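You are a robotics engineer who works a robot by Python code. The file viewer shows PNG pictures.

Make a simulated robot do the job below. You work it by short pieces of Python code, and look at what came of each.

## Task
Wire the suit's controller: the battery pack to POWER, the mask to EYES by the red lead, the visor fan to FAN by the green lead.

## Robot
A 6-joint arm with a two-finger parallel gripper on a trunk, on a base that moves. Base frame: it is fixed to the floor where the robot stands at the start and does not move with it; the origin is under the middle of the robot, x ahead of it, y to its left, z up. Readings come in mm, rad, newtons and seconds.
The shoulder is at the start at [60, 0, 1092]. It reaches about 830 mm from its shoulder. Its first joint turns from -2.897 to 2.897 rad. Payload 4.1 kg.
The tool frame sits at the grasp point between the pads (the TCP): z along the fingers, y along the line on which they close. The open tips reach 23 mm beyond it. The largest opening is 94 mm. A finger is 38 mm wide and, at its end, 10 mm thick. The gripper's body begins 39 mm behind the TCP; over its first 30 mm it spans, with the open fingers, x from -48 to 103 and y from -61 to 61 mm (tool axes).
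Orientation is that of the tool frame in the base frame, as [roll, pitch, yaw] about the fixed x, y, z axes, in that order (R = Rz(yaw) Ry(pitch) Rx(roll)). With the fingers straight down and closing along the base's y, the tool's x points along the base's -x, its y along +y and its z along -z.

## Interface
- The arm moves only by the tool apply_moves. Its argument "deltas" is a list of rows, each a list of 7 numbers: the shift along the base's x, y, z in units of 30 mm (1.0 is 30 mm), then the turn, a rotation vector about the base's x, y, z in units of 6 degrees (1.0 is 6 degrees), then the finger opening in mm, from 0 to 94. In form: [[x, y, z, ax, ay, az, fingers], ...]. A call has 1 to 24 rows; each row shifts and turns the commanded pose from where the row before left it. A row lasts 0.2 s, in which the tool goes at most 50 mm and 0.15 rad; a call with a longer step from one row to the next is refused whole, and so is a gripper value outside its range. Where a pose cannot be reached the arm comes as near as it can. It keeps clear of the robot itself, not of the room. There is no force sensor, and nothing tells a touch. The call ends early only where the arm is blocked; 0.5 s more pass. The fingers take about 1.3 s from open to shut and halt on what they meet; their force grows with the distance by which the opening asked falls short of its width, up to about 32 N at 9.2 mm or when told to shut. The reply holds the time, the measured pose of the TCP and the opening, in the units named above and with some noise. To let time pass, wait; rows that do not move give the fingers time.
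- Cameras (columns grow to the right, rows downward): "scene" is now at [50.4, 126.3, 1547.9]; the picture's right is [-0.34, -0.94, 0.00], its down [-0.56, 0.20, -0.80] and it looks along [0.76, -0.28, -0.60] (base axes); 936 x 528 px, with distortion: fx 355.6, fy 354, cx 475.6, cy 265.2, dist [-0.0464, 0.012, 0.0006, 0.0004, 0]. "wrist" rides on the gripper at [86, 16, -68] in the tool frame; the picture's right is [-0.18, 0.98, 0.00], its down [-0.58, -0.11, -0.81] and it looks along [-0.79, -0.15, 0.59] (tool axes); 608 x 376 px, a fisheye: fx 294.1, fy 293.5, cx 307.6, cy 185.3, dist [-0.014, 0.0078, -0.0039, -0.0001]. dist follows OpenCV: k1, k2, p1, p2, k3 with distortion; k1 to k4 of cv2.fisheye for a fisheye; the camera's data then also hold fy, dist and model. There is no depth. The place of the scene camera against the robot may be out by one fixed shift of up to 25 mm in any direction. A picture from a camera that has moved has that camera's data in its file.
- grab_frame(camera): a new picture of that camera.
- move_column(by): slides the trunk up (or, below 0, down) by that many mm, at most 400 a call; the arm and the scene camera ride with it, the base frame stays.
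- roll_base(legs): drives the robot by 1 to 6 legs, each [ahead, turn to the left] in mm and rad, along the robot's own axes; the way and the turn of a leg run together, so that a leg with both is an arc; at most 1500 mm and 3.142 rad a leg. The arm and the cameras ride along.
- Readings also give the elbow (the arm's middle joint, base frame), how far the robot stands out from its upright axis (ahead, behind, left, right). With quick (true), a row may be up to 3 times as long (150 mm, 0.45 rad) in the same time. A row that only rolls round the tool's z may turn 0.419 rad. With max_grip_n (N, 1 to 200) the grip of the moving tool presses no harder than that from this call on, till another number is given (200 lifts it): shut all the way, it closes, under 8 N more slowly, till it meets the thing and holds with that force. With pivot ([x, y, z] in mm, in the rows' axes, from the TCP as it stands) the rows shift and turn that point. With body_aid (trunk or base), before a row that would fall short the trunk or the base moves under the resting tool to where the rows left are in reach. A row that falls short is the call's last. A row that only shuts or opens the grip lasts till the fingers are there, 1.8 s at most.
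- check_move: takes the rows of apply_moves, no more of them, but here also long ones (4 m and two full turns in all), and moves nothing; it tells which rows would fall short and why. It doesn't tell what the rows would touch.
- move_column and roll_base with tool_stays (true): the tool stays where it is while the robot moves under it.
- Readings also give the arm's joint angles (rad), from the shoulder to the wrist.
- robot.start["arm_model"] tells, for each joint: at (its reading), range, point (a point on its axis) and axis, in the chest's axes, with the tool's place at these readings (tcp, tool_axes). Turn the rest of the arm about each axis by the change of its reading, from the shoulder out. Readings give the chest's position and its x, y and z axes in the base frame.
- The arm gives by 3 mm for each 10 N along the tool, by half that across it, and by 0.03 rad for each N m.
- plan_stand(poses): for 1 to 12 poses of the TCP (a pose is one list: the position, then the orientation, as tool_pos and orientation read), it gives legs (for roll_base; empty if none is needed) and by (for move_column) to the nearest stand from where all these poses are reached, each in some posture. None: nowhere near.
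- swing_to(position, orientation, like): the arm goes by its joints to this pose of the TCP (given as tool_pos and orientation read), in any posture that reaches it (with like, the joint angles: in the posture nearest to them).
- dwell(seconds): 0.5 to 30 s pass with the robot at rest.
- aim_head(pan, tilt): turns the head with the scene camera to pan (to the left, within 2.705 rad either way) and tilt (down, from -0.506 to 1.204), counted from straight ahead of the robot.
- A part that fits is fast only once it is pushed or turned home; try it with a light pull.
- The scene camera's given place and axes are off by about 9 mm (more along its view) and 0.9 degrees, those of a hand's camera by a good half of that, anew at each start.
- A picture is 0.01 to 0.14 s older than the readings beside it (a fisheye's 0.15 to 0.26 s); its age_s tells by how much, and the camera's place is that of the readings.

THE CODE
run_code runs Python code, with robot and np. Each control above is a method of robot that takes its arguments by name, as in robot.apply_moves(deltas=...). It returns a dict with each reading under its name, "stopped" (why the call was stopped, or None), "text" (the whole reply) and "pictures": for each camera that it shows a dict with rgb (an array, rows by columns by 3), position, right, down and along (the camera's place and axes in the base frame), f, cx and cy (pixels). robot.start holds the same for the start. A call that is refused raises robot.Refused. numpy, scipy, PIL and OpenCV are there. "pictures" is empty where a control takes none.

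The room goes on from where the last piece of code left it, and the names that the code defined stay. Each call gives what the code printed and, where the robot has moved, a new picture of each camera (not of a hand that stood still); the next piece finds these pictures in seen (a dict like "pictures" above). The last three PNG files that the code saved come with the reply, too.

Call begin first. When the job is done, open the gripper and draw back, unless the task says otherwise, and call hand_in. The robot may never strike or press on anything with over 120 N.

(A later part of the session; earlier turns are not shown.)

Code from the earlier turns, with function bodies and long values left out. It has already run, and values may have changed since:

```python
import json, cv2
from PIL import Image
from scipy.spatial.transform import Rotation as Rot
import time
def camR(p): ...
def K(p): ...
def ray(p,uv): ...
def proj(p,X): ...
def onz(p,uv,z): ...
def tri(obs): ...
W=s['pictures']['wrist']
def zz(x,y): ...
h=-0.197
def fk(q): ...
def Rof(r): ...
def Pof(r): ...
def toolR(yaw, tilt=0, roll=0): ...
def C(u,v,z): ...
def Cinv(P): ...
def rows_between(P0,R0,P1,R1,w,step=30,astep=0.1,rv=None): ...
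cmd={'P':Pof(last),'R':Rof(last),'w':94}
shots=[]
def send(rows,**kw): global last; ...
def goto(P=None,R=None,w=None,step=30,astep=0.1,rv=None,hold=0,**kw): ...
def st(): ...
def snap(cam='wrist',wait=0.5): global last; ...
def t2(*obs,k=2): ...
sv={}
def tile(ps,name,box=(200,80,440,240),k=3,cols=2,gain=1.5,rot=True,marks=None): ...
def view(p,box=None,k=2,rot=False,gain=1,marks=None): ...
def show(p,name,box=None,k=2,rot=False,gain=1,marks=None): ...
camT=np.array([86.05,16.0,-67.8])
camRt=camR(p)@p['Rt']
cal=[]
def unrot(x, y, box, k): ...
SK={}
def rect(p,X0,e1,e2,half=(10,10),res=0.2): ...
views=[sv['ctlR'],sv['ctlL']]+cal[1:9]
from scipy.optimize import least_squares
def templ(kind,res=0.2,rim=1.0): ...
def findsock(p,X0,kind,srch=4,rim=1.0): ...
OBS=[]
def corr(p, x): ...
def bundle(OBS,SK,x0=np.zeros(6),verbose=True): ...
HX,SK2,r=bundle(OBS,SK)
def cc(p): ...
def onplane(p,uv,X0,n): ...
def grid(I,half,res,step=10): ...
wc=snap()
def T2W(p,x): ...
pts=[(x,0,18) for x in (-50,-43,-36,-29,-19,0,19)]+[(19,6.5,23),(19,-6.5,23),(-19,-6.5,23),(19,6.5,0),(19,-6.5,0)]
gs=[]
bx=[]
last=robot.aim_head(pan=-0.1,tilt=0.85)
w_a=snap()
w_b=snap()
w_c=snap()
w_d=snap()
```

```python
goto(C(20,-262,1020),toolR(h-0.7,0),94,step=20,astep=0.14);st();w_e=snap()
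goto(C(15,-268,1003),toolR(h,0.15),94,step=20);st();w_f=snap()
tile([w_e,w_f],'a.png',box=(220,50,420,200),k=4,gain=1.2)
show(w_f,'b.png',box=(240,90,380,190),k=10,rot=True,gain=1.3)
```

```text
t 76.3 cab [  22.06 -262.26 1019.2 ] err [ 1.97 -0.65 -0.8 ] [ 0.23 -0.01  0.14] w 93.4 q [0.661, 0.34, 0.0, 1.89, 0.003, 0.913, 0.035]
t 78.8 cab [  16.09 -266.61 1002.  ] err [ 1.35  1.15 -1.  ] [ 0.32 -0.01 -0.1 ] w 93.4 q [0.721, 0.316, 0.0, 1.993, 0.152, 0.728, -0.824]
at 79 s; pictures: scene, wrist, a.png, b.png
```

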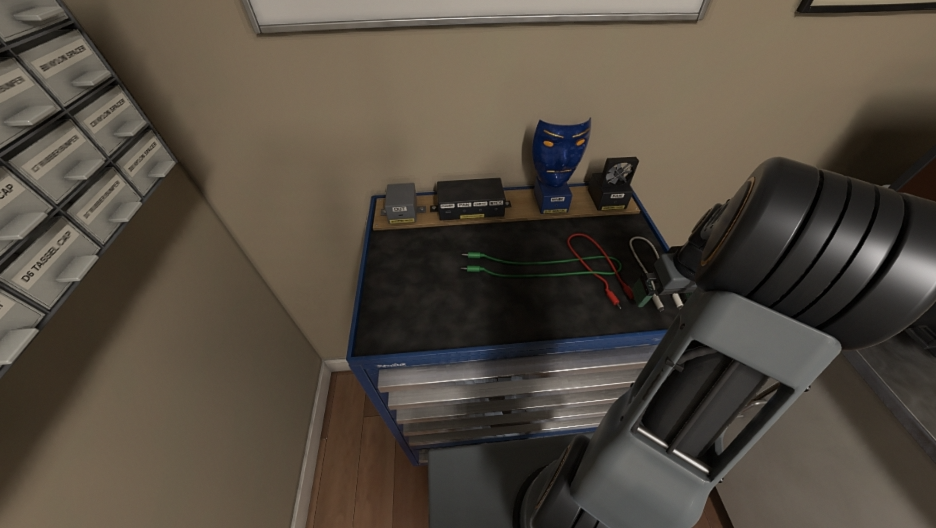

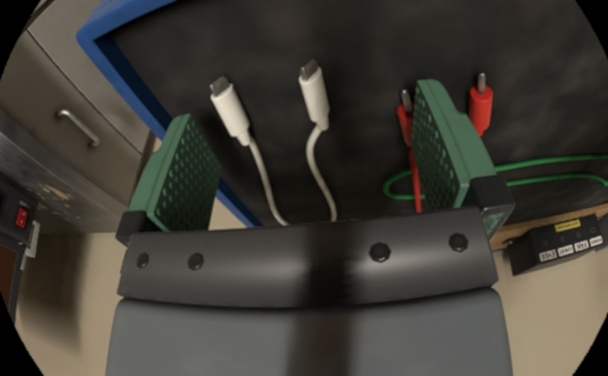

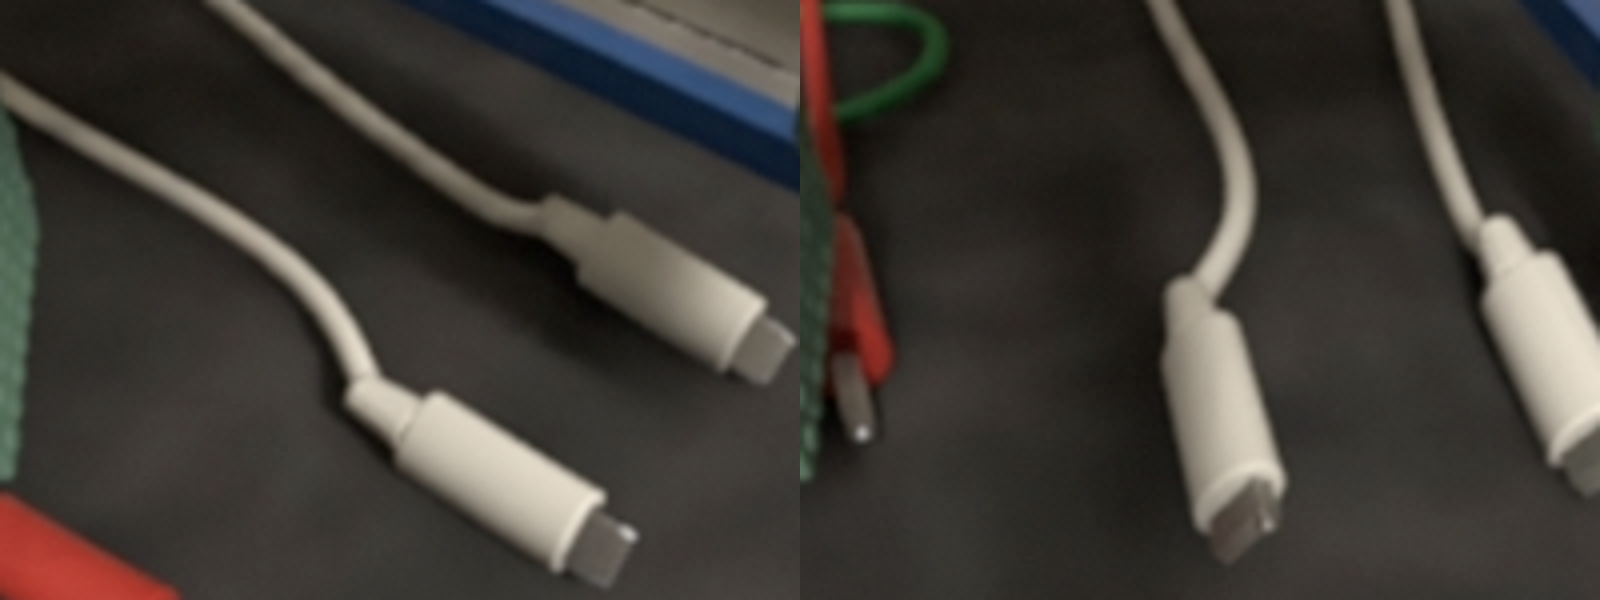

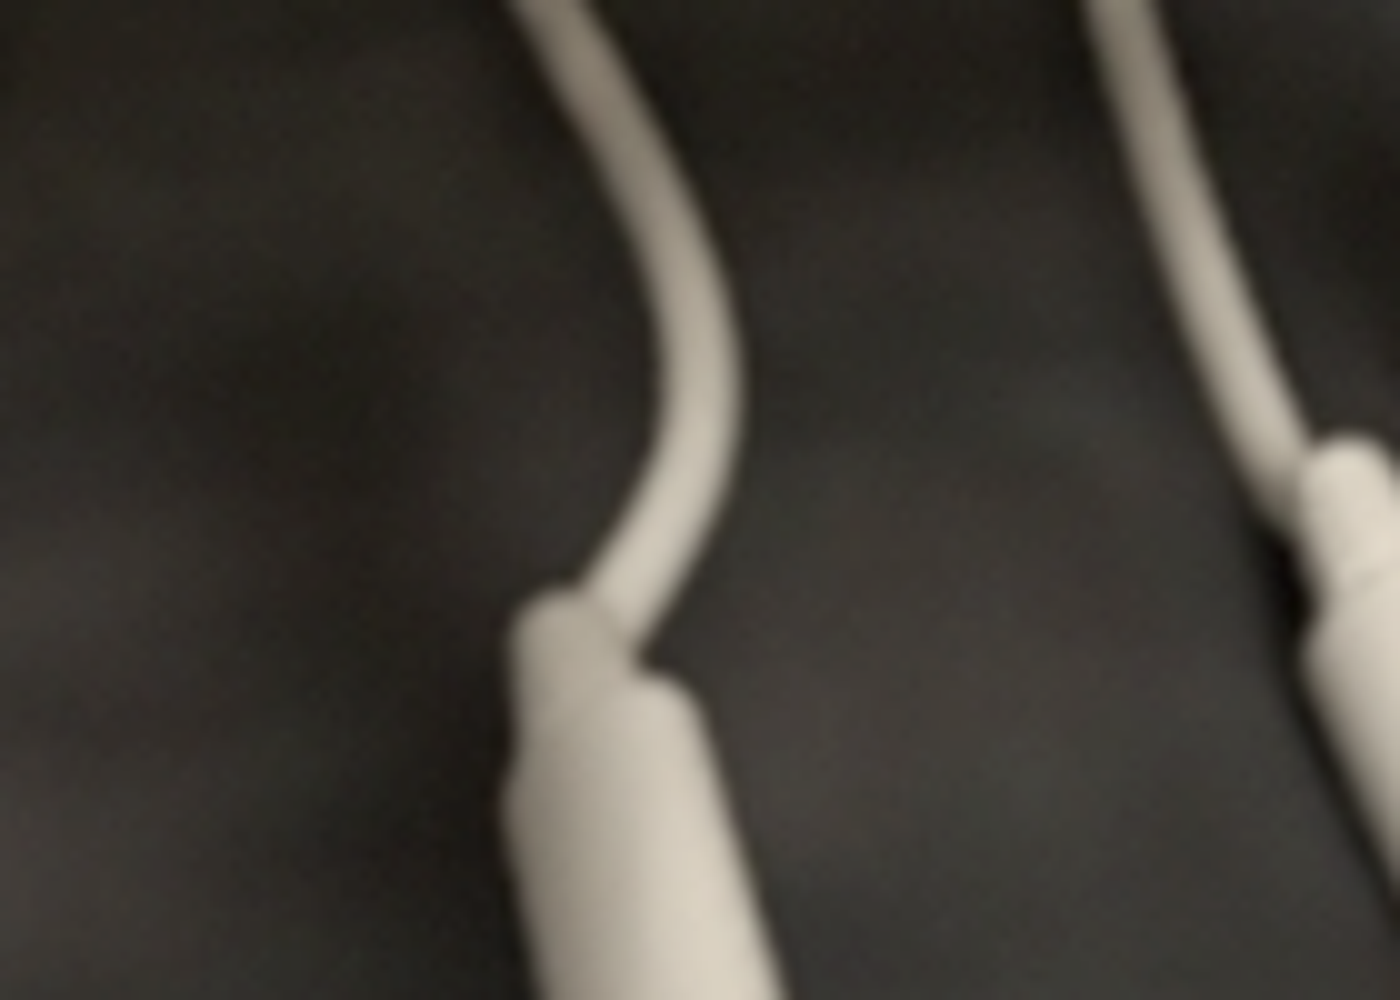

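```python
goto(C(-25,-262,1008),toolR(h+0.15,0.35),94,step=20);st();w_g=snap()
wv=[w_b,w_c,w_d,w_e,w_f,w_g]
X1=tri([(cc(w_b),unrot(405,85,(220,20,420,170),4)),(cc(w_d),unrot(610,895-600,(220,20,420,170),4)),(cc(w_e),unrot(580,530,(220,50,420,200),4))]);print(Cinv(X1[0]),X1[1])
X2=tri([(cc(w_b),unrot(140,120,(220,20,420,170),4)),(cc(w_d),unrot(520,692-600,(220,20,420,170),4)),(cc(w_e),unrot(745,335,(220,50,420,200),4))]);print(Cinv(X2[0]),X2[1])
def around(p,X,hw=30,hh=30):
    uv=proj(cc(p),X);return (int(uv[0])-hw,int(uv[1])-hh,int(uv[0])+hw,int(uv[1])+hh)
tile([w_f,w_g,w_f,w_g],'a.png',box=[around(w_f,X1[0]),around(w_g,X1[0]),around(w_f,X2[0]),around(w_g,X2[0])],k=10,gain=1.4)
```

```text
t 80.3 cab [ -23.54 -262.18 1007.7 ] err [ 1.4  -0.46 -0.3 ] [-0.09  0.   -0.18] w 93.4 q [0.864, 0.192, 0.0, 2.182, 0.506, 0.639, -1.4]
[   1.93 -261.21  967.01] [array([-1.6, -1.4]), array([-0.2,  2.7]), array([-0.2, -0.9])]
[   2.26 -302.34  965.66] [array([-1.5, -1.5]), array([-0.1,  2.2]), array([-0.3, -0.6])]
at 81 s; pictures: scene, wrist, a.png
```

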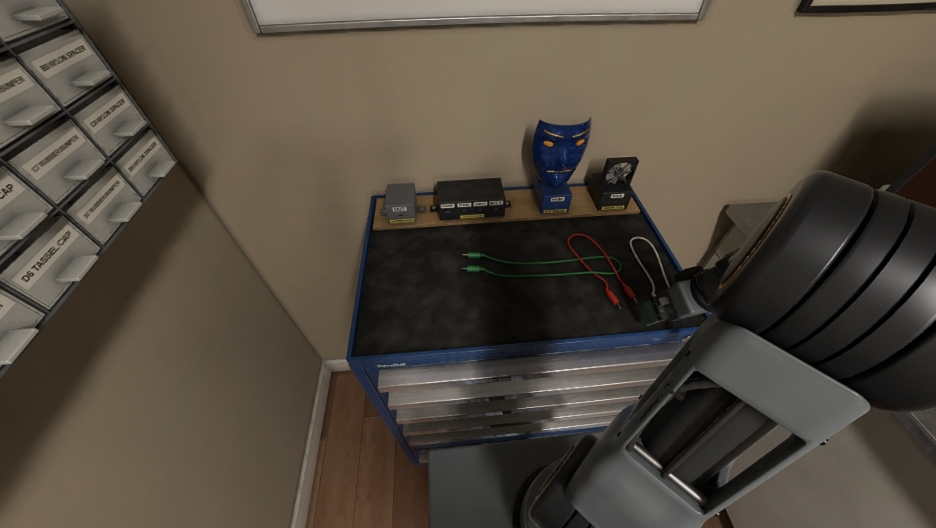

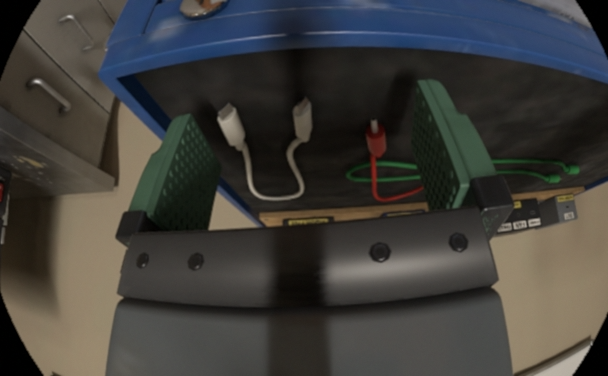

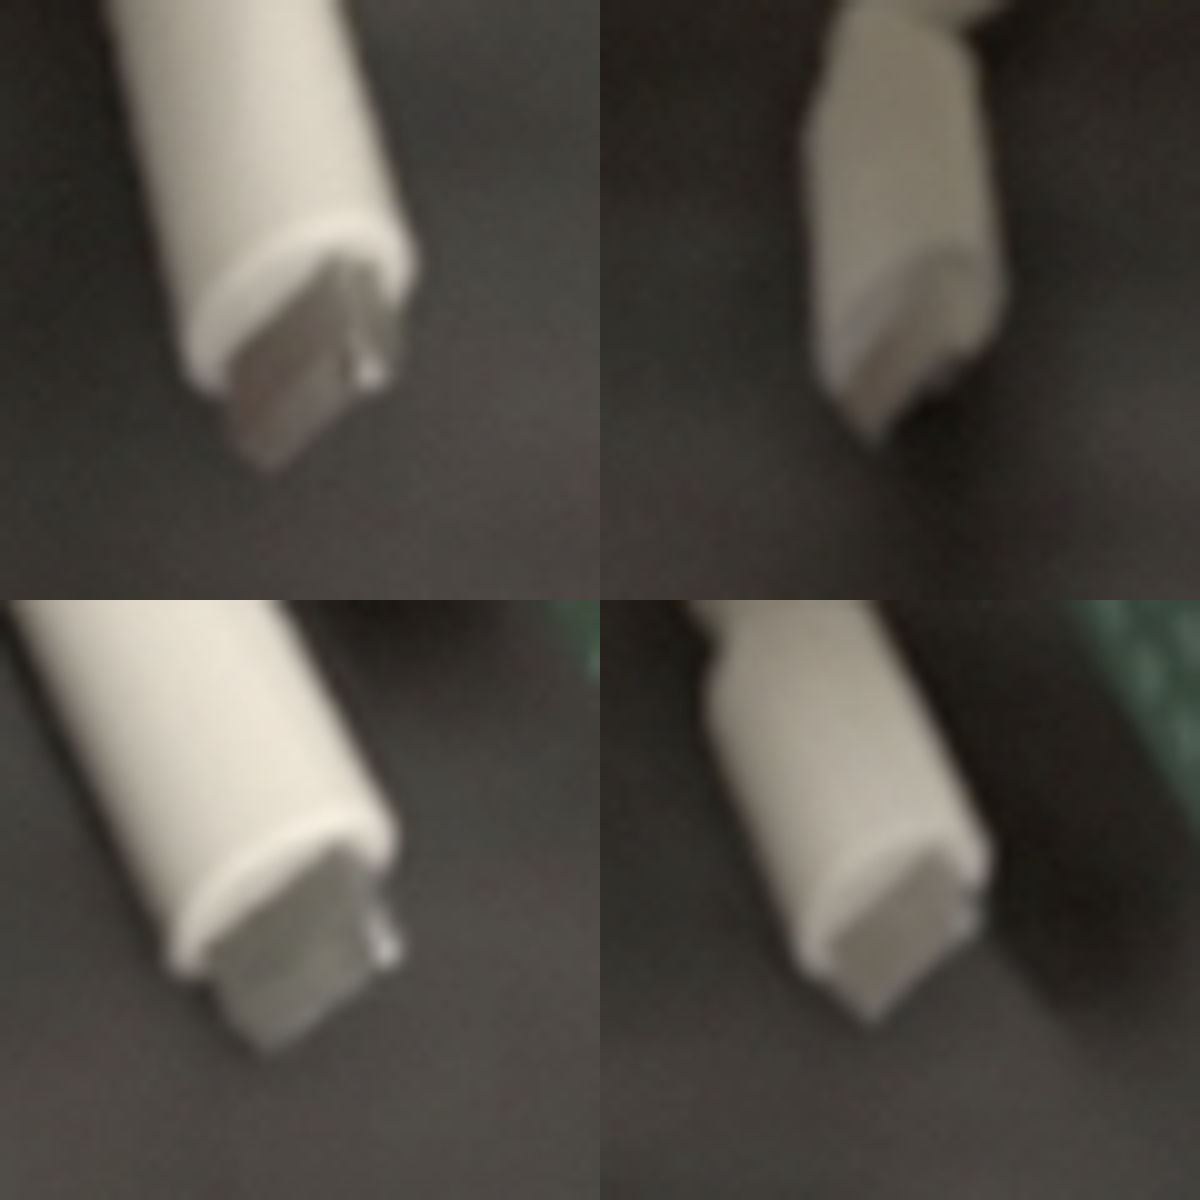

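```python
from scipy.ndimage import map_coordinates
from scipy.spatial import ConvexHull
TH=np.linspace(0,2*np.pi,32,endpoint=False)
def plugR(yaw,pitch,roll): return Rot.from_euler('ZYX',[yaw,-pitch,roll]).as_matrix()  # x along plug toward tip; y wide axis
def prism(x0,x1,a0,b0,a1=None,b1=None,n=2.0):
    a1=a0 if a1 is None else a1;b1=b0 if b1 is None else b1
    c=np.sign(np.cos(TH))*abs(np.cos(TH))**(2/n);s=np.sign(np.sin(TH))*abs(np.sin(TH))**(2/n)
    return np.r_[np.c_[np.full(32,x0),a0*c,b0*s],np.c_[np.full(32,x1),a1*c,b1*s]]
def parts(kind,dims):
    a,b,L=dims
    if kind=='usb': return [prism(-L,0,a,b,n=2.3),prism(0,6.6,4.15,1.25,n=6),prism(-L-10,-L,2.9,2.9,3.9,3.6)]
    return [prism(-L,0,a,a),prism(0,14,1.75,1.75),prism(-L-10,-L,2.9,2.9,3.9,3.9)]
def hull2(p,pose,pts):
    uv=proj(p,pose[:3]+pts@plugR(*pose[3:6]).T);return uv[ConvexHull(uv).vertices]
def sdist(H,pts):
    E=np.roll(H,-1,0)-H;N=np.c_[E[:,1],-E[:,0]];N/=np.linalg.norm(N,axis=1)[:,None]+1e-12
    return ((pts[:,None,:]-H[None])*N[None]).sum(2).max(1)
def samp(H,ds=1.5):
    E=np.roll(H,-1,0)-H;l=np.linalg.norm(E,axis=1);s=np.r_[0,np.cumsum(l)];t=np.arange(0,s[-1],ds)
    i=np.searchsorted(s,t,side='right')-1;P=H[i]+E[i]*((t-s[i])/l[i])[:,None];N=np.c_[E[i,1],-E[i,0]]/l[i][:,None];return P,N
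def chan(p,col):
    I=p['rgb'].astype(np.float32)
    if col=='white': return I.mean(2)
    if col=='red': return I[...,0]-(I[...,1]+I[...,2])/2
    if col=='green': return I[...,1]-(I[...,0]+I[...,2])/2
def edges(p,pose,kind,dims,col,srch=4,thr=6,mask=None):
    pr=parts(kind,dims);H=[hull2(p,pose,x) for x in pr];P,N=samp(H[0])
    ok=(sdist(H[1],P)>1.5)&(sdist(H[2],P)>1.5)
    if mask is not None: ok&=mask(P)
    P=P[ok];N=N[ok];t=np.arange(-srch,srch+.01,.25);I=chan(p,col)
    Q=P[:,None]+N[:,None]*t[None,:,None];v=map_coordinates(I,[Q[...,1],Q[...,0]],order=3)
    g=-np.gradient(v,.25,axis=1);j=g.argmax(1);mx=g.max(1);ok=(mx>thr)&(j>0)&(j<len(t)-1)
    wgt=np.clip(g-0.6*mx[:,None],0,None)*(abs(t[None]-t[j][:,None])<1.6);tt=(wgt*t).sum(1)/(wgt.sum(1)+1e-9)
    return (P+N*tt[:,None])[ok]
def nudge(p,d):
    # d: small turn about the wrist (rad, base axes) and shift (mm) of the true tool against the read one
    q=dict(p);R=Rot.from_rotvec(d[:3]).as_matrix();c=p['tcp']
    q['position']=c+R@(p['position']-c)+d[3:6]
    q['right'],q['down'],q['along']=camR(p)@R.T
    q['tcp']=c+d[3:6];q['Rt']=R@p['Rt'];return q
PS=np.r_[[0.003]*3,[0.7]*3]
def fitplugs(vs,poses,kind,dims,col,HX0,fitHX=False,fitdims=True,its=(6,4,2.5),use=None):
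    n=len(poses);x=np.r_[np.concatenate(poses),dims,HX0,np.zeros(6*len(vs))]
    def unpack(x): return x[:6*n].reshape(n,6),x[6*n:6*n+3],x[6*n+3:6*n+9],x[6*n+9:].reshape(-1,6)
    for sr in its:
        po,dm,hx,dv=unpack(x)
        E=[[edges(nudge(corr(p,hx),dv[i]),po[k],kind,dm,col,sr) if (use is None or use[i][k]) else np.zeros((0,2)) for k in range(n)] for i,p in enumerate(vs)]
        def res(x):
            po,dm,hx,dv=unpack(x);r=[];pr=parts(kind,dm)[0]
            for i,p in enumerate(vs):
                q=nudge(corr(p,hx),dv[i])
                for k in range(n):
                    if len(E[i][k]): r.append(sdist(hull2(q,po[k],pr),E[i][k])/0.8)
            r+=[(dv/PS).ravel(),(dm-dims)/(2 if fitdims else 0.02),(hx-HX0)/(np.r_[[.005]*3,[1.5]*3] if fitHX else np.r_[[1e-5]*3,[.005]*3]),po[:,5]*0.01]
            return np.concatenate(r)
        sc=np.r_[np.tile([1,1,1,.03,.03,.1],n),1,1,1,[.005]*3,[1]*3,np.tile(PS,len(vs))]
        sol=least_squares(res,x,x_scale=sc,loss='soft_l1',max_nfev=12);x=sol.x
    po,dm,hx,dv=unpack(x)
    for k in range(n): print('plug',Cinv(po[k,:3]),'yaw,pitch,roll deg',np.degrees(po[k,3:]-[h,0,0]))
    print('dims',dm,'hx',np.degrees(hx[:3]),hx[3:],'cost',sol.cost,'n',len(sol.fun))
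    return po,dm,hx,dv
def drawplug(p,pose,kind,dims,box,k=6,gain=1.2,rot=True):
    a=view(p,box,k,False,gain).copy()
    for ps in np.array(pose).reshape(-1,6):
      for pr in parts(kind,dims):
        H=hull2(p,ps,pr);H=(H+.5-box[:2])*k-.5
        cv2.polylines(a,[np.round(H*16).astype(np.int32)],True,(255,0,255),1,cv2.LINE_AA,4)
    return a[::-1,::-1] if rot else a
def mosaic(ims,name,cols=3):
    ims=list(ims)
    while len(ims)%cols: ims.append(ims[0]*0)
    Image.fromarray(np.vstack([np.hstack(ims[i:i+cols]) for i in range(0,len(ims),cols)])).save(name)
t0=time.time()
po,dm,hx,dv=fitplugs(wv,[np.r_[X1[0],h+np.pi+0.1,0,0.85],np.r_[X2[0],h+np.pi-0.1,0,0.75]],'usb',np.array([6.3,4,26]),'white',HX,fitHX=True)
print(dv*np.r_[[57.3]*3,1,1,1],time.time()-t0)
ims=[]
for k in range(2):
  for p,d in zip(wv,dv):
    q=nudge(corr(p,hx),d);uv=proj(q,po[k,:3]-plugR(*po[k,3:])[:,0]*13).astype(int)
    ims.append(drawplug(q,po[k],'usb',dm,(uv[0]-45,uv[1]-45,uv[0]+45,uv[1]+45),4))
mosaic(ims,'a.png',4)
```

```text
plug [   2.98 -261.72  965.05] yaw,pitch,roll deg [181.47  -0.46  53.4 ]
plug [   3.42 -302.49  965.04] yaw,pitch,roll deg [180.27  -4.62  50.64]
dims [ 5.98  3.59 25.92] hx [-0.62 -0.74  0.59] [-0.74  5.43 -1.31] cost 68.53561200456063 n 712
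[[ 0.05 -0.06 -0.    0.68  0.23 -0.56]
 [-0.07  0.02 -0.01 -0.26 -0.52  0.09]
 [-0.02  0.04  0.   -0.29 -0.45 -0.44]
 [ 0.07 -0.01 -0.   -0.18  1.85  1.  ]
 [ 0.02 -0.02  0.01  0.33 -0.34 -0.36]
 [-0.06 -0.01 -0.   -0.1   0.24  0.64]] 21.75404930114746
at 81 s; pictures: a.png
```

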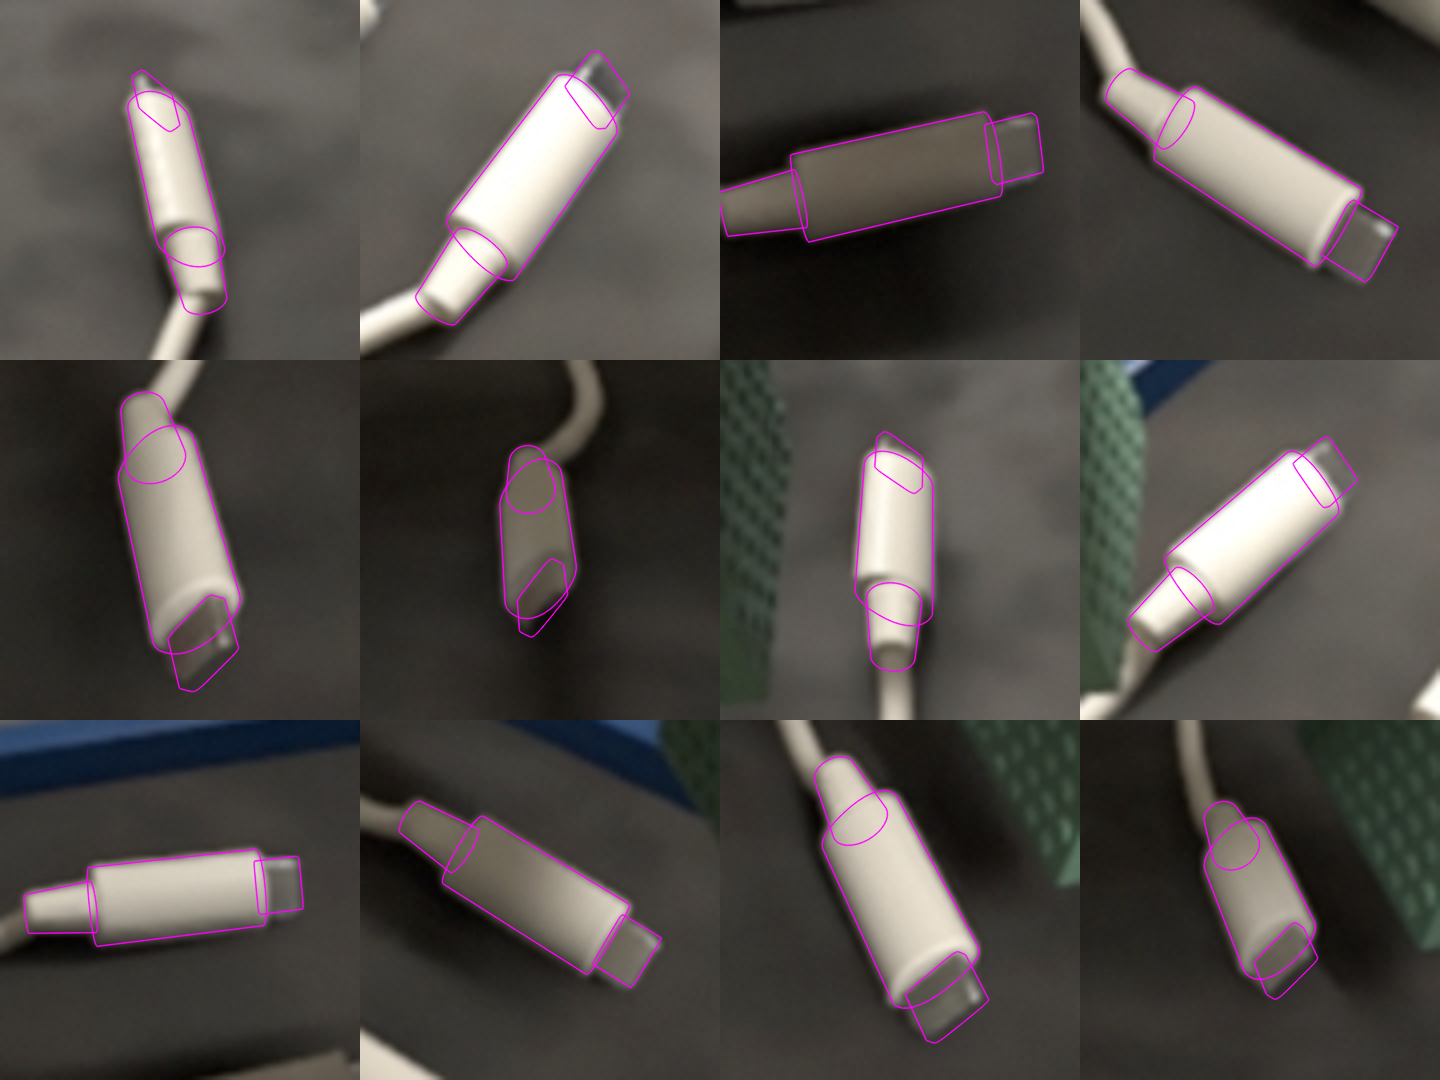

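```python
HX=hx;PO_white=po.copy();DMU=dm.copy()
def fmarks(p):
    w=p['w']/2
    return proj(cc(p),T2W(p,[(19,w,23),(19,-w,23),(-19,w,23),(-19,-w,23)]))
ims=[]
for p in [w_f,w_a,wc]:
    m=fmarks(p)
    for i in (0,1,3):
        x,y=np.round(m[i]).astype(int);bx=(x-20,y-20,x+20,y+20)
        ims.append(view(p,bx,10,False,1.8,m));print(p['w'],i,m[i],bx)
mosaic(ims,'a.png',3)
```

```text
93.4 0 [413.22  76.78] (np.int64(393), np.int64(57), np.int64(433), np.int64(97))
93.4 1 [191.94 108.3 ] (np.int64(172), np.int64(88), np.int64(212), np.int64(128))
93.4 3 [222.93 163.98] (np.int64(203), np.int64(144), np.int64(243), np.int64(184))
49.7 0 [366.22  85.78] (np.int64(346), np.int64(66), np.int64(386), np.int64(106))
49.7 1 [244.32 102.3 ] (np.int64(224), np.int64(82), np.int64(264), np.int64(122))
49.7 3 [268.06 161.92] (np.int64(248), np.int64(142), np.int64(288), np.int64(182))
13.1 0 [311.75  86.91] (np.int64(292), np.int64(67), np.int64(332), np.int64(107))
13.1 1 [279.03  91.82] (np.int64(259), np.int64(72), np.int64(299), np.int64(112))
13.1 3 [297.6  155.15] (np.int64(278), np.int64(135), np.int64(318), np.int64(175))
at 81 s; pictures: a.png
```

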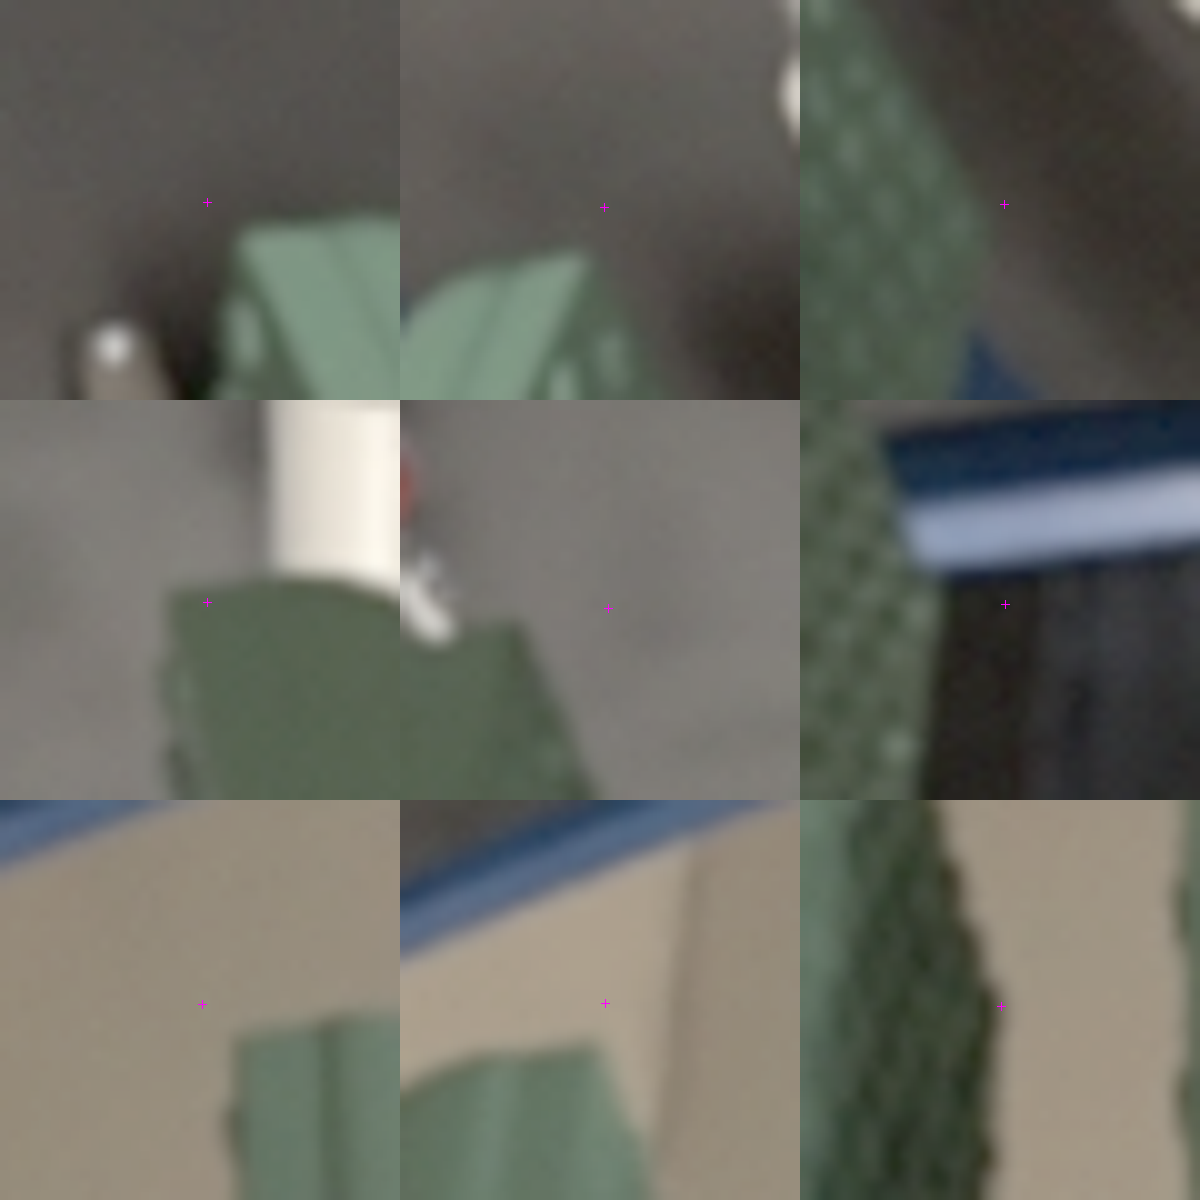

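```python
for i,p in enumerate(shots):
    if p['cam']!='wrist': continue
    t=p['Rt'].T@(p['position']-p['tcp']);dR=Rot.from_matrix((camR(p)@p['Rt'])@camRt.T).as_rotvec()
    print(i,t,np.degrees(dR),np.round(Rot.from_matrix(p['Rt']).as_euler('xyz'),2),p['age_s'],p['f'],p['cx'])
```

```text
0 [ 85.38  17.2  -68.04] [0.07 0.13 0.02] [-3.14 -0.    2.95] 0.169 294.1 307.6
1 [ 85.11  15.32 -69.44] [ 0.07  0.12 -0.05] [-3.14 -0.    2.95] 0.168 294.1 307.6
2 [ 84.93  16.99 -67.34] [-0.01 -0.    0.03] [-3.14 -0.    2.95] 0.168 294.1 307.6
3 [ 85.06  14.63 -69.45] [-0.1   0.08 -0.  ] [3.14 0.1  2.95] 0.168 294.1 307.6
4 [ 85.72  16.26 -68.1 ] [-0.04  0.1  -0.07] [3.14 0.1  2.95] 0.167 294.1 307.6
5 [ 85.37  16.91 -69.88] [-0.04  0.06  0.11] [3.14 0.1  2.95] 0.167 294.1 307.6
6 [ 85.41  17.03 -68.58] [-0.08  0.06 -0.08] [3.14 0.1  2.95] 0.183 294.1 307.6
7 [ 86.    16.01 -67.83] [0. 0. 0.] [3.14 0.1  2.95] 0.166 294.1 307.6
8 [ 85.03  16.71 -68.04] [-0.22  0.18  0.02] [-3.14  0.01  2.95] 0.199 294.1 307.6
9 [ 84.72  18.43 -67.3 ] [0.01 0.17 0.  ] [3.14 0.1  2.49] 0.199 294.1 307.6
10 [ 84.96  18.16 -67.38] [-0.15  0.18  0.04] [2.94 0.   2.44] 0.182 294.1 307.6
11 [ 84.48  16.5  -69.35] [-0.03  0.18  0.  ] [3.14 0.25 2.95] 0.198 294.1 307.6
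12 [ 85.92  15.97 -70.11] [-0.09  0.02 -0.12] [-3.14 -0.15  2.95] 0.198 294.1 307.6
13 [ 85.03  17.39 -66.99] [ 0.02  0.14 -0.03] [-2.94  0.1  -2.86] 0.197 294.1 307.6
14 [ 84.33  18.05 -67.95] [ 0.05  0.04 -0.02] [ 3.14  0.1  -2.89] 0.197 294.1 307.6
15 [ 86.35  16.56 -67.65] [-0.16  0.05  0.08] [2.93 0.3  2.88] 0.197 294.1 307.6
16 [ 85.01  18.47 -68.53] [ 0.06  0.16 -0.11] [-2.89  0.24  3.01] 0.197 294.1 307.6
17 [ 85.22  16.84 -68.73] [-0.05  0.2  -0.01] [-3.14  0.15  2.94] 0.196 294.1 307.6
19 [ 85.47  16.93 -68.41] [ 0.09  0.15 -0.2 ] [-3.14 -0.   -2.04] 0.175 294.1 307.6
22 [ 87.58  14.02 -68.63] [-0.06  0.09  0.15] [-3.14 -0.   -0.2 ] 0.193 294.1 307.6
23 [ 86.11  16.86 -67.64] [-0.03  0.14  0.12] [-3.14 -0.   -0.2 ] 0.176 294.1 307.6
24 [ 86.82  15.4  -67.39] [-0.14  0.14  0.17] [ 3.14 -0.    0.51] 0.176 294.1 307.6
25 [ 88.38  16.77 -68.92] [0.   0.05 0.09] [ 3.14 -0.    1.3 ] 0.192 294.1 307.6
26 [ 85.62  17.19 -69.38] [0.05 0.23 0.07] [ 3.14 -0.    2.24] 0.192 294.1 307.6
27 [ 85.54  16.69 -69.48] [-0.06  0.23  0.02] [3.14 0.15 2.94] 0.191 294.1 307.6
28 [ 84.96  17.36 -66.93] [-0.1   0.15 -0.04] [-3.14  0.35  3.09] 0.191 294.1 307.6
at 81 s; pictures: none, as the robot has not moved
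```

```python
goto(C(20,-262,1030),toolR(h-0.7,0),94,step=20,astep=0.14);print(last['time'],last['tool_pos'],last['orientation'],cmd['P'])
print(last['pictures'].keys())
prev=None
for i in range(7):
    if i%2==1: 
        d=robot.dwell(seconds=0.5);print('dwell',d['time'],d['tool_pos'],d['orientation'],d['chest position'],d['joint angles'])
    g=robot.grab_frame(camera='wrist');p=g['pictures']['wrist']
    Rt=camR(p).T@camRt;tp=p['position']-Rt@camT
    I=p['rgb'].astype(np.float32).mean(2)[10:110,200:400]
    print('  pic',tp,np.round(Rot.from_matrix(Rt).as_euler('xyz'),4).tolist(),None if prev is None else np.round(cv2.phaseCorrelate(prev,I)[0],2));prev=I
```

```text
82.6 [492.6, -386.9, 1029.3] [-3.14, -0.001, 2.248] [ 491.03 -387.65 1030.  ]
dict_keys([])
  pic [ 492.24 -387.42 1030.2 ] [-3.1371, -0.0019, 2.2468] None
dwell 83.1 [492.6, -386.9, 1029.1] [3.141, -0.001, 2.251] [153.8, -55.1, 1091.6] [0.661, 0.321, 0.0, 1.885, -0.002, 0.937, 0.037]
  pic [ 491.49 -387.54 1029.49] [-3.1383, -0.0031, 2.2486] [-0.45  0.37]
  pic [ 491.49 -387.54 1029.49] [-3.1383, -0.0031, 2.2486] [ 0.04 -0.03]
dwell 83.6 [492.6, -386.8, 1029.1] [3.141, -0.001, 2.251] [153.7, -55.1, 1091.6] [0.661, 0.321, 0.0, 1.885, -0.002, 0.937, 0.037]
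  pic [ 491.54 -387.52 1029.5 ] [-3.1384, -0.003, 2.2491] [-0.15  0.04]
  pic [ 491.54 -387.52 1029.5 ] [-3.1384, -0.003, 2.2491] [ 0.06 -0.02]
dwell 84.1 [492.6, -386.8, 1029.1] [3.141, -0.001, 2.251] [153.7, -55.1, 1091.6] [0.661, 0.321, 0.0, 1.885, -0.002, 0.937, 0.037]
  pic [ 491.54 -387.52 1029.49] [-3.1384, -0.003, 2.2492] [-0.02  0.04]
  pic [ 491.54 -387.52 1029.49] [-3.1384, -0.003, 2.2492] [-0.04  0.  ]
at 84 s; pictures: scene, wrist
```

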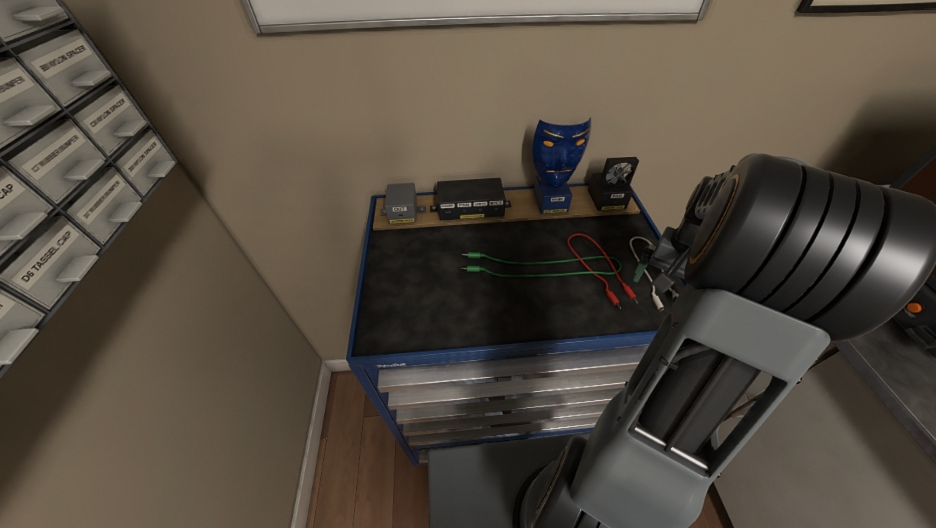

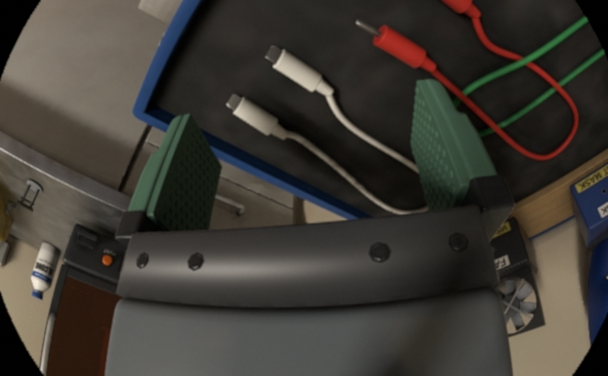

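```python
def picpose(p):
    Rt=camR(p).T@camRt;return p['position']-Rt@camT,Rt
D=[]
for i,p in enumerate(shots):
    if p['cam']!='wrist': continue
    tp,Rt=picpose(p)
    D.append(np.r_[tp-p['cmdP'],p['tcp']-p['cmdP'],np.degrees(Rot.from_matrix(Rt@p['cmdR'].T).as_rotvec()),np.degrees(Rot.from_matrix(p['Rt']@p['cmdR'].T).as_rotvec())])
D=np.array(D);print(D[2:]);print(D[2:].mean(0));print(D[2:].std(0))
def rebase(p,mode):
    q={k:v for k,v in p.items() if k not in('R0','P0')}
    if mode=='pic': P,R=picpose(p)
    elif mode=='cmd': P,R=p['cmdP'],p['cmdR']
    elif mode=='read': P,R=p['tcp'],p['Rt']
    q['position']=P+R@camT;q['right'],q['down'],q['along']=camRt@R.T;q['tcp']=P;q['Rt']=R;return q
for mode in ('pic','cmd','read'):
    print(mode);_=bundle([(rebase(p,mode),k,uv) for p,k,uv in OBS],SK)
```

```text
[[ 2.59  1.81 -2.28  1.31  1.06 -1.8  -0.03  0.14  0.16 -0.01  0.12  0.14]
 [ 1.93  0.4  -1.13  1.53  2.   -2.7   0.06  0.21  0.07  0.06  0.11  0.14]
 [ 1.58  0.79 -2.03  1.34  0.75 -2.3   0.08  0.14  0.02  0.06  0.11  0.14]
 [ 2.02  2.15  0.06  1.46  1.44 -2.   -0.04  0.19  0.15  0.06  0.11  0.14]
 [ 1.67  0.91  0.1   1.05  0.08 -0.6   0.12  0.17  0.05  0.06  0.11  0.14]
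 [ 1.58  2.   -0.96  1.54  2.   -1.    0.06  0.11  0.14  0.06  0.11  0.14]
 [ 0.5  -0.18 -0.4  -0.27 -0.47 -0.3  -0.18 -0.07  0.24 -0.16 -0.32  0.37]
 [ 3.04  0.78  0.44  0.71 -0.1   0.8   0.03  0.13 -0.18  0.1   0.07 -0.03]
 [ 2.9   1.39 -1.27  1.01  0.45 -1.    0.09 -0.04 -0.12  0.05 -0.26 -0.03]
 [ 2.29  2.15 -0.48  1.23  2.19 -2.3  -0.02  0.05  0.04  0.03 -0.01  0.2 ]
 [ 1.25  0.78 -0.76  0.94  0.88 -2.9  -0.08 -0.08  0.06 -0.18 -0.14  0.16]
 [ 1.83  1.53 -1.59  1.04  0.32 -0.7   0.05 -0.08  0.2   0.09 -0.03  0.33]
 [ 1.75  1.8  -2.1   0.57 -0.55 -2.5   0.04 -0.04  0.11  0.03  0.01  0.15]
 [ 0.32  1.73 -1.31  0.56  1.08 -0.9   0.02  0.04 -0.08  0.05 -0.14 -0.1 ]
 [ 2.19  2.9   0.19  0.93  0.75 -0.3   0.18 -0.18  0.    0.16 -0.08  0.18]
 [ 2.34  0.85 -0.65  1.7   0.49 -1.6  -0.24 -0.12 -0.18 -0.19 -0.2   0.  ]
 [ 0.34  1.55 -0.46  0.63  0.7  -1.2  -0.13 -0.11 -0.09 -0.25 -0.11  0.15]
 [ 3.1   1.74 -1.55  1.08 -0.05 -2.3   0.15 -0.24  0.02  0.01 -0.12  0.  ]
 [-0.23 -0.37  0.3  -0.25  0.24  0.5   0.16 -0.21 -0.04  0.01 -0.12  0.  ]
 [ 1.46  0.33 -1.33  1.   -0.87 -0.7   0.17 -0.24  0.16 -0.07 -0.17  0.17]
 [ 3.53  0.13  0.04  2.27 -1.95 -1.1   0.24 -0.06 -0.22  0.2  -0.15 -0.23]
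 [ 2.79 -0.51  0.85  1.97 -0.65 -0.8   0.21  0.08 -0.12  0.34 -0.06  0.02]
 [ 1.22  1.29  0.53  1.05  1.05 -1.1   0.23  0.1  -0.29  0.32 -0.01 -0.1 ]
 [ 1.87  0.07 -0.15  0.6  -0.96  0.5  -0.12  0.23 -0.29 -0.13  0.12 -0.14]]
[ 1.83  1.08 -0.66  1.04  0.41 -1.18  0.04  0.01 -0.01  0.03 -0.04  0.08]
[0.93 0.88 0.87 0.58 0.99 1.   0.13 0.14 0.15 0.14 0.13 0.14]
pic
rot deg [-0.69 -0.75  0.52] shift [-1.01  5.19 -2.03] sd [0.24 0.21 0.19] [1.07 0.98 1.12] rms 0.8545451969666341
CHEST [291.25  62.45 994.38] [0.75 0.7  0.58]
EYES [291.2   25.12 994.36] [0.91 0.82 0.77]
FAN [290.67  99.53 994.91] [0.6  0.66 0.66]
POWER [290.73 137.49 995.14] [0.75 0.62 0.69]
cmd
rot deg [-0.25 -1.27  0.49] shift [-3.04  5.99 -4.11] sd [0.21 0.23 0.22] [0.96 0.93 1.02] rms 0.6918587424861219
CHEST [289.6   60.16 998.25] [0.66 0.42 0.62]
EYES [289.8   22.8  998.22] [0.66 0.53 0.65]
FAN [288.41  97.32 998.63] [0.47 0.41 0.63]
POWER [289.3  135.43 998.06] [0.97 0.48 0.8 ]
read
rot deg [0.42 0.41 0.25] shift [ 2.22  3.9  -2.05] sd [0.2  0.2  0.24] [0.9  0.88 1.1 ] rms 0.685625909904282
CHEST [290.45  60.29 996.98] [0.64 0.62 0.68]
EYES [290.47  23.11 996.71] [0.68 0.75 0.77]
FAN [288.53  97.37 998.3 ] [0.7  0.53 0.66]
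POWER [289.38 135.03 997.91] [0.76 0.55 0.78]
at 84 s; pictures: none, as the robot has not moved
```

```python
def avgpose(p):
    P1,R1=picpose(p) if 'pic' not in p else p['pic']
    P=(P1+p['read'][0])/2 if 'read' in p else (P1+p['tcp'])/2
    R2=p['read'][1] if 'read' in p else p['Rt']
    return P,Rot.from_matrix([R1,R2]).mean().as_matrix()
def prep(p):
    if 'pic' in p or p['cam']!='wrist': return p
    p['pic']=picpose(p);p['read']=(p['tcp'].copy(),p['Rt'].copy())
    P,R=avgpose(p);p['tcp']=P;p['Rt']=R
    p['position']=P+R@camT;p['right'],p['down'],p['along']=camRt@R.T;return p
for p in shots: prep(p)
FOBS=[(93.4,1,1,(416.4,79.75),.5),(93.4,1,-1,(190.35,112.75),.5),(93.4,-1,-1,(221.75,166),1.5),(49.7,1,1,(362.35,84.85),.5),(49.7,1,-1,(235.55,103.85),.5),(49.7,-1,-1,(262,160.5),1.5),(13.1,1,1,(315.05,90.25),.5),(13.1,1,-1,(278.55,95.85),.5),(13.1,-1,-1,(297.5,154.5),1.5)]
TC={k:v for k,v in W.items() if k!='rgb'};TC['position']=camT.copy();TC['right'],TC['down'],TC['along']=camRt;TC['tcp']=np.zeros(3);TC['Rt']=np.eye(3)
names=['POWER','FAN','CHEST','EYES'];vs=views+wv;po0=PO_white.copy()
PS=np.r_[[0.002]*3,[0.6]*3]
# plug edge points from the earlier fit (pixel positions do not depend on the pose model)
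EW=[]
for p,d in zip(wv,dv):
    q=dict(p);P,R=p['pic'];q['position']=P+R@camT;q['right'],q['down'],q['along']=camRt@R.T;q['tcp']=p['read'][0]
    q=nudge(corr(q,HX),d);EW.append([edges(q,po0[k],'usb',DMU,'white',2.5) for k in range(2)])
def unpack(x): return x[:6],x[6:9],x[9:21].reshape(4,3),x[21:33].reshape(2,6),x[33:36],x[36:].reshape(-1,6)
def res(x,parts_=False):
    hx,fg,sk,po,dm,dv=unpack(x);qs=[nudge(corr(p,hx),d) for p,d in zip(vs,dv)];tc=corr(TC,hx)
    r1=np.concatenate([(proj(qs[[v is p for v in vs].index(True)],sk[names.index(k)])-uv)/0.25 for p,k,uv in OBS])
    r2=np.concatenate([(proj(tc,(sx*fg[0],sy*(w/2+fg[1]),fg[2]))-uv)/sg for w,sx,sy,uv,sg in FOBS])
    pr=parts('usb',dm)[0]
    r3=np.concatenate([sdist(hull2(qs[10+i],po[k],pr),EW[i][k])/1.0 for i in range(6) for k in range(2)])
    r4=np.r_[(dv/PS).ravel(),hx[:3]/0.01,hx[3:]/4,(fg-[19,0.5,23])/[.7,.7,.7],(sk[:,2]-sk[:,2].mean())/0.1,np.diff(sk,2,axis=0).ravel()/0.1]
    if parts_: return r1,r2,r3,r4
    return np.r_[r1,r2,r3,r4]
x0=np.r_[HX,19,.5,23,np.concatenate([SK[k] for k in names]),po0.ravel(),DMU,np.zeros(6*len(vs))]
sc=np.r_[[.005]*3,[1]*18,np.tile([1,1,1,.03,.03,.1],2),1,1,1,np.tile(PS,len(vs))]
sol=least_squares(res,x0,x_scale=sc,loss='soft_l1',max_nfev=15)
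hx,fg,sk,po,dm,dv2=unpack(sol.x);sd=np.sqrt(np.diag(np.linalg.inv(sol.jac.T@sol.jac)))
print('hx',np.degrees(hx[:3]),hx[3:],'sd',np.degrees(sd[:3]),sd[3:6],'finger',fg,'cam in tool',corr(TC,hx)['position'])
print(Cinv(sk),sd[9:12]);print(Cinv(po[:,:3]),np.degrees(po[:,3:]-[h,0,0]),dm)
print([round(float(r.std()),2) for r in res(sol.x,True)],res(sol.x,True)[1]);print(dv2*np.r_[[57.3]*3,1,1,1])
```

```text
hx [-0.44 -0.4   0.63] [ 0.27  4.7  -0.98] sd [0.26 0.21 0.14] [0.45 0.83 0.8 ] finger [18.42  0.76 23.17] cam in tool [ 84.04  15.9  -72.17]
[[290.45 136.73 995.05]
 [290.55  98.98 995.01]
 [290.6   61.87 995.  ]
 [290.66  24.81 995.  ]] [0.77 0.48 0.86]
[[   2.76 -262.    965.08]
 [   3.07 -302.69  964.8 ]] [[181.21  -0.28  53.5 ]
 [180.1   -4.76  49.4 ]] [ 5.94  3.59 25.7 ]
[0.64, 0.83, 0.36, 0.77] [-0.19  2.27 -0.74 -0.1  -0.63  0.17 -0.54  0.24  0.19 -1.46 -0.88  0.37  0.47  0.06  0.32 -0.54 -0.39  1.45]
[[-0.01 -0.02 -0.04  0.04 -0.62  0.33]
 [-0.01  0.01 -0.03 -0.28 -0.28  0.02]
 [ 0.03  0.06  0.04 -0.09  0.9  -1.55]
 [ 0.   -0.01  0.02  0.26  0.11  0.08]
 [-0.01 -0.   -0.02  0.02 -0.23  0.03]
 [ 0.02 -0.01  0.03  0.28  0.69  0.07]
 [ 0.03 -0.    0.02  0.02  0.48  0.02]
 [-0.   -0.02 -0.01  0.12 -0.15  0.45]
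 [-0.    0.   -0.02 -0.01 -0.4  -0.04]
 [-0.01 -0.    0.01  0.08  0.09  0.03]
 [ 0.   -0.02  0.01  0.23 -0.18 -0.55]
 [ 0.    0.01  0.01 -0.13 -0.13 -0.22]
 [ 0.01  0.01  0.   -0.28  0.04 -0.23]
 [-0.01  0.   -0.01 -0.02  0.74  0.55]
 [-0.01 -0.   -0.01  0.15 -0.78  0.28]
 [ 0.   -0.01  0.01  0.18  0.36  0.21]]
at 84 s; pictures: none, as the robot has not moved
```

```python
HX=hx.copy();PO_white=po.copy();DMU=dm.copy();FG=fg.copy()
for k,X in zip(names,sk): SK[k]=X.copy()
_snap=snap
def snap(cam='wrist',wait=0.5): return prep(_snap(cam,wait))
g1=onz(cc(cal[9]),(333,130),965);g2=onz(cc(cal[9]),(333,83),965);print(Cinv(g1),Cinv(g2))
gv=[cal[9],cal[1],cal[3],cal[2],sv['bat']]
use=[[1,1],[1,0],[1,0],[0,1],[1,1]]
t0=time.time()
pg,dmj,_,dvg=fitplugs(gv,[np.r_[g1,h+np.pi/2,0,0],np.r_[g2,h+np.pi/2,0,0]],'jack',np.array([6.2,6.2,26]),'green',HX,use=use,its=(5,2.5))
ims=[]
for p,d in zip(gv,dvg):
    q=nudge(corr(p,HX),d);uv=proj(q,pg[0,:3]-plugR(*pg[0,3:])[:,0]*13).astype(int)
    ims.append(drawplug(q,pg,'jack',dmj,(uv[0]-60,uv[1]-60,uv[0]+60,uv[1]+45),4,1.5))
mosaic(ims,'a.png',3);print(time.time()-t0)
```

```text
[178.8 100.9 965. ] [140.13 104.93 965.  ]
plug [178.64  99.76 965.11] yaw,pitch,roll deg [ 83.89   1.12 -20.8 ]
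plug [139.84 104.48 965.04] yaw,pitch,roll deg [83.1   0.72  4.57]
dims [ 5.93  6.2  26.07] hx [-0.44 -0.4   0.63] [ 0.27  4.7  -0.98] cost 16.255376042085516 n 273
4.810349702835083
at 84 s; pictures: a.png
```

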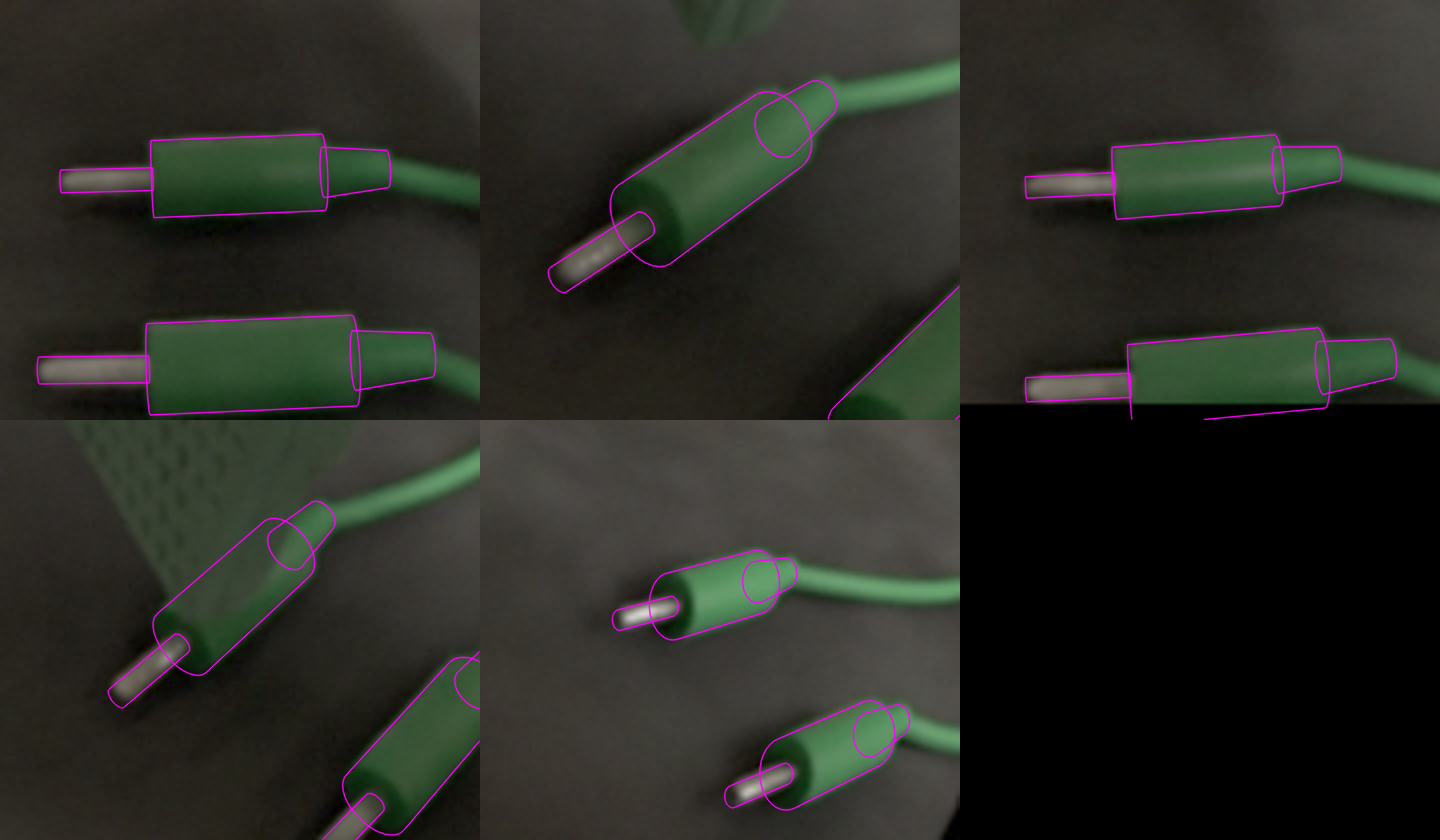

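```python
def intool(p,pose):
    R=p['Rt'].T@plugR(*pose[3:6]);X=p['Rt'].T@(pose[:3]-p['tcp']);return X,R
def report(p,pose):
    X,R=intool(p,pose);Rl=np.array([[-1,0,0],[0,1,0],[0,0,-1.]])@R
    e=Rot.from_matrix(Rl).as_euler('ZYX',degrees=True)
    print('shoulder in tool',X,'yaw,pitch,roll in hand',e*[1,-1,1]);return X,e*[1,-1,1]
def graspP(pose,g,z): 
    P=pose[:3]-np.array([np.cos(pose[3]),np.sin(pose[3]),0])*(19+g);P[2]=z;return P
pw=PO_white[0].copy()
goto(C(25,-262,1030),toolR(h-1.9,0),28,astep=0.14)
goto(graspP(pw,5,1003),toolR(pw[3]-2*np.pi,0),28,step=15,astep=0.14);st();p1=snap()
po,dm,_,dv_=fitplugs([p1],[pw],'usb',DMU,'white',HX,fitdims=False,its=(4,2.5))
report(nudge(p1,dv_[0]),po[0])
Image.fromarray(drawplug(nudge(cc(p1),dv_[0]),po,'usb',DMU,(240,60,380,220),6)).save('a.png')
```

```text
t 88.4 cab [  27.57 -262.28 1001.1 ] err [ 0.64 -0.92 -1.9 ] [-0.14  0.08  0.17] w 28.6 q [0.651, 0.38, 0.0, 1.894, -0.002, 0.866, 2.47]
plug [   5.08 -261.31  967.35] yaw,pitch,roll deg [180.83  -0.28  57.22]
dims [ 5.94  3.59 25.7 ] hx [-0.44 -0.4   0.63] [ 0.27  4.7  -0.98] cost 2.688403020341871 n 74
shoulder in tool [-22.44   0.44  35.  ] yaw,pitch,roll in hand [-0.42 -0.3  57.13]
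at 89 s; pictures: scene, wrist, a.png
```

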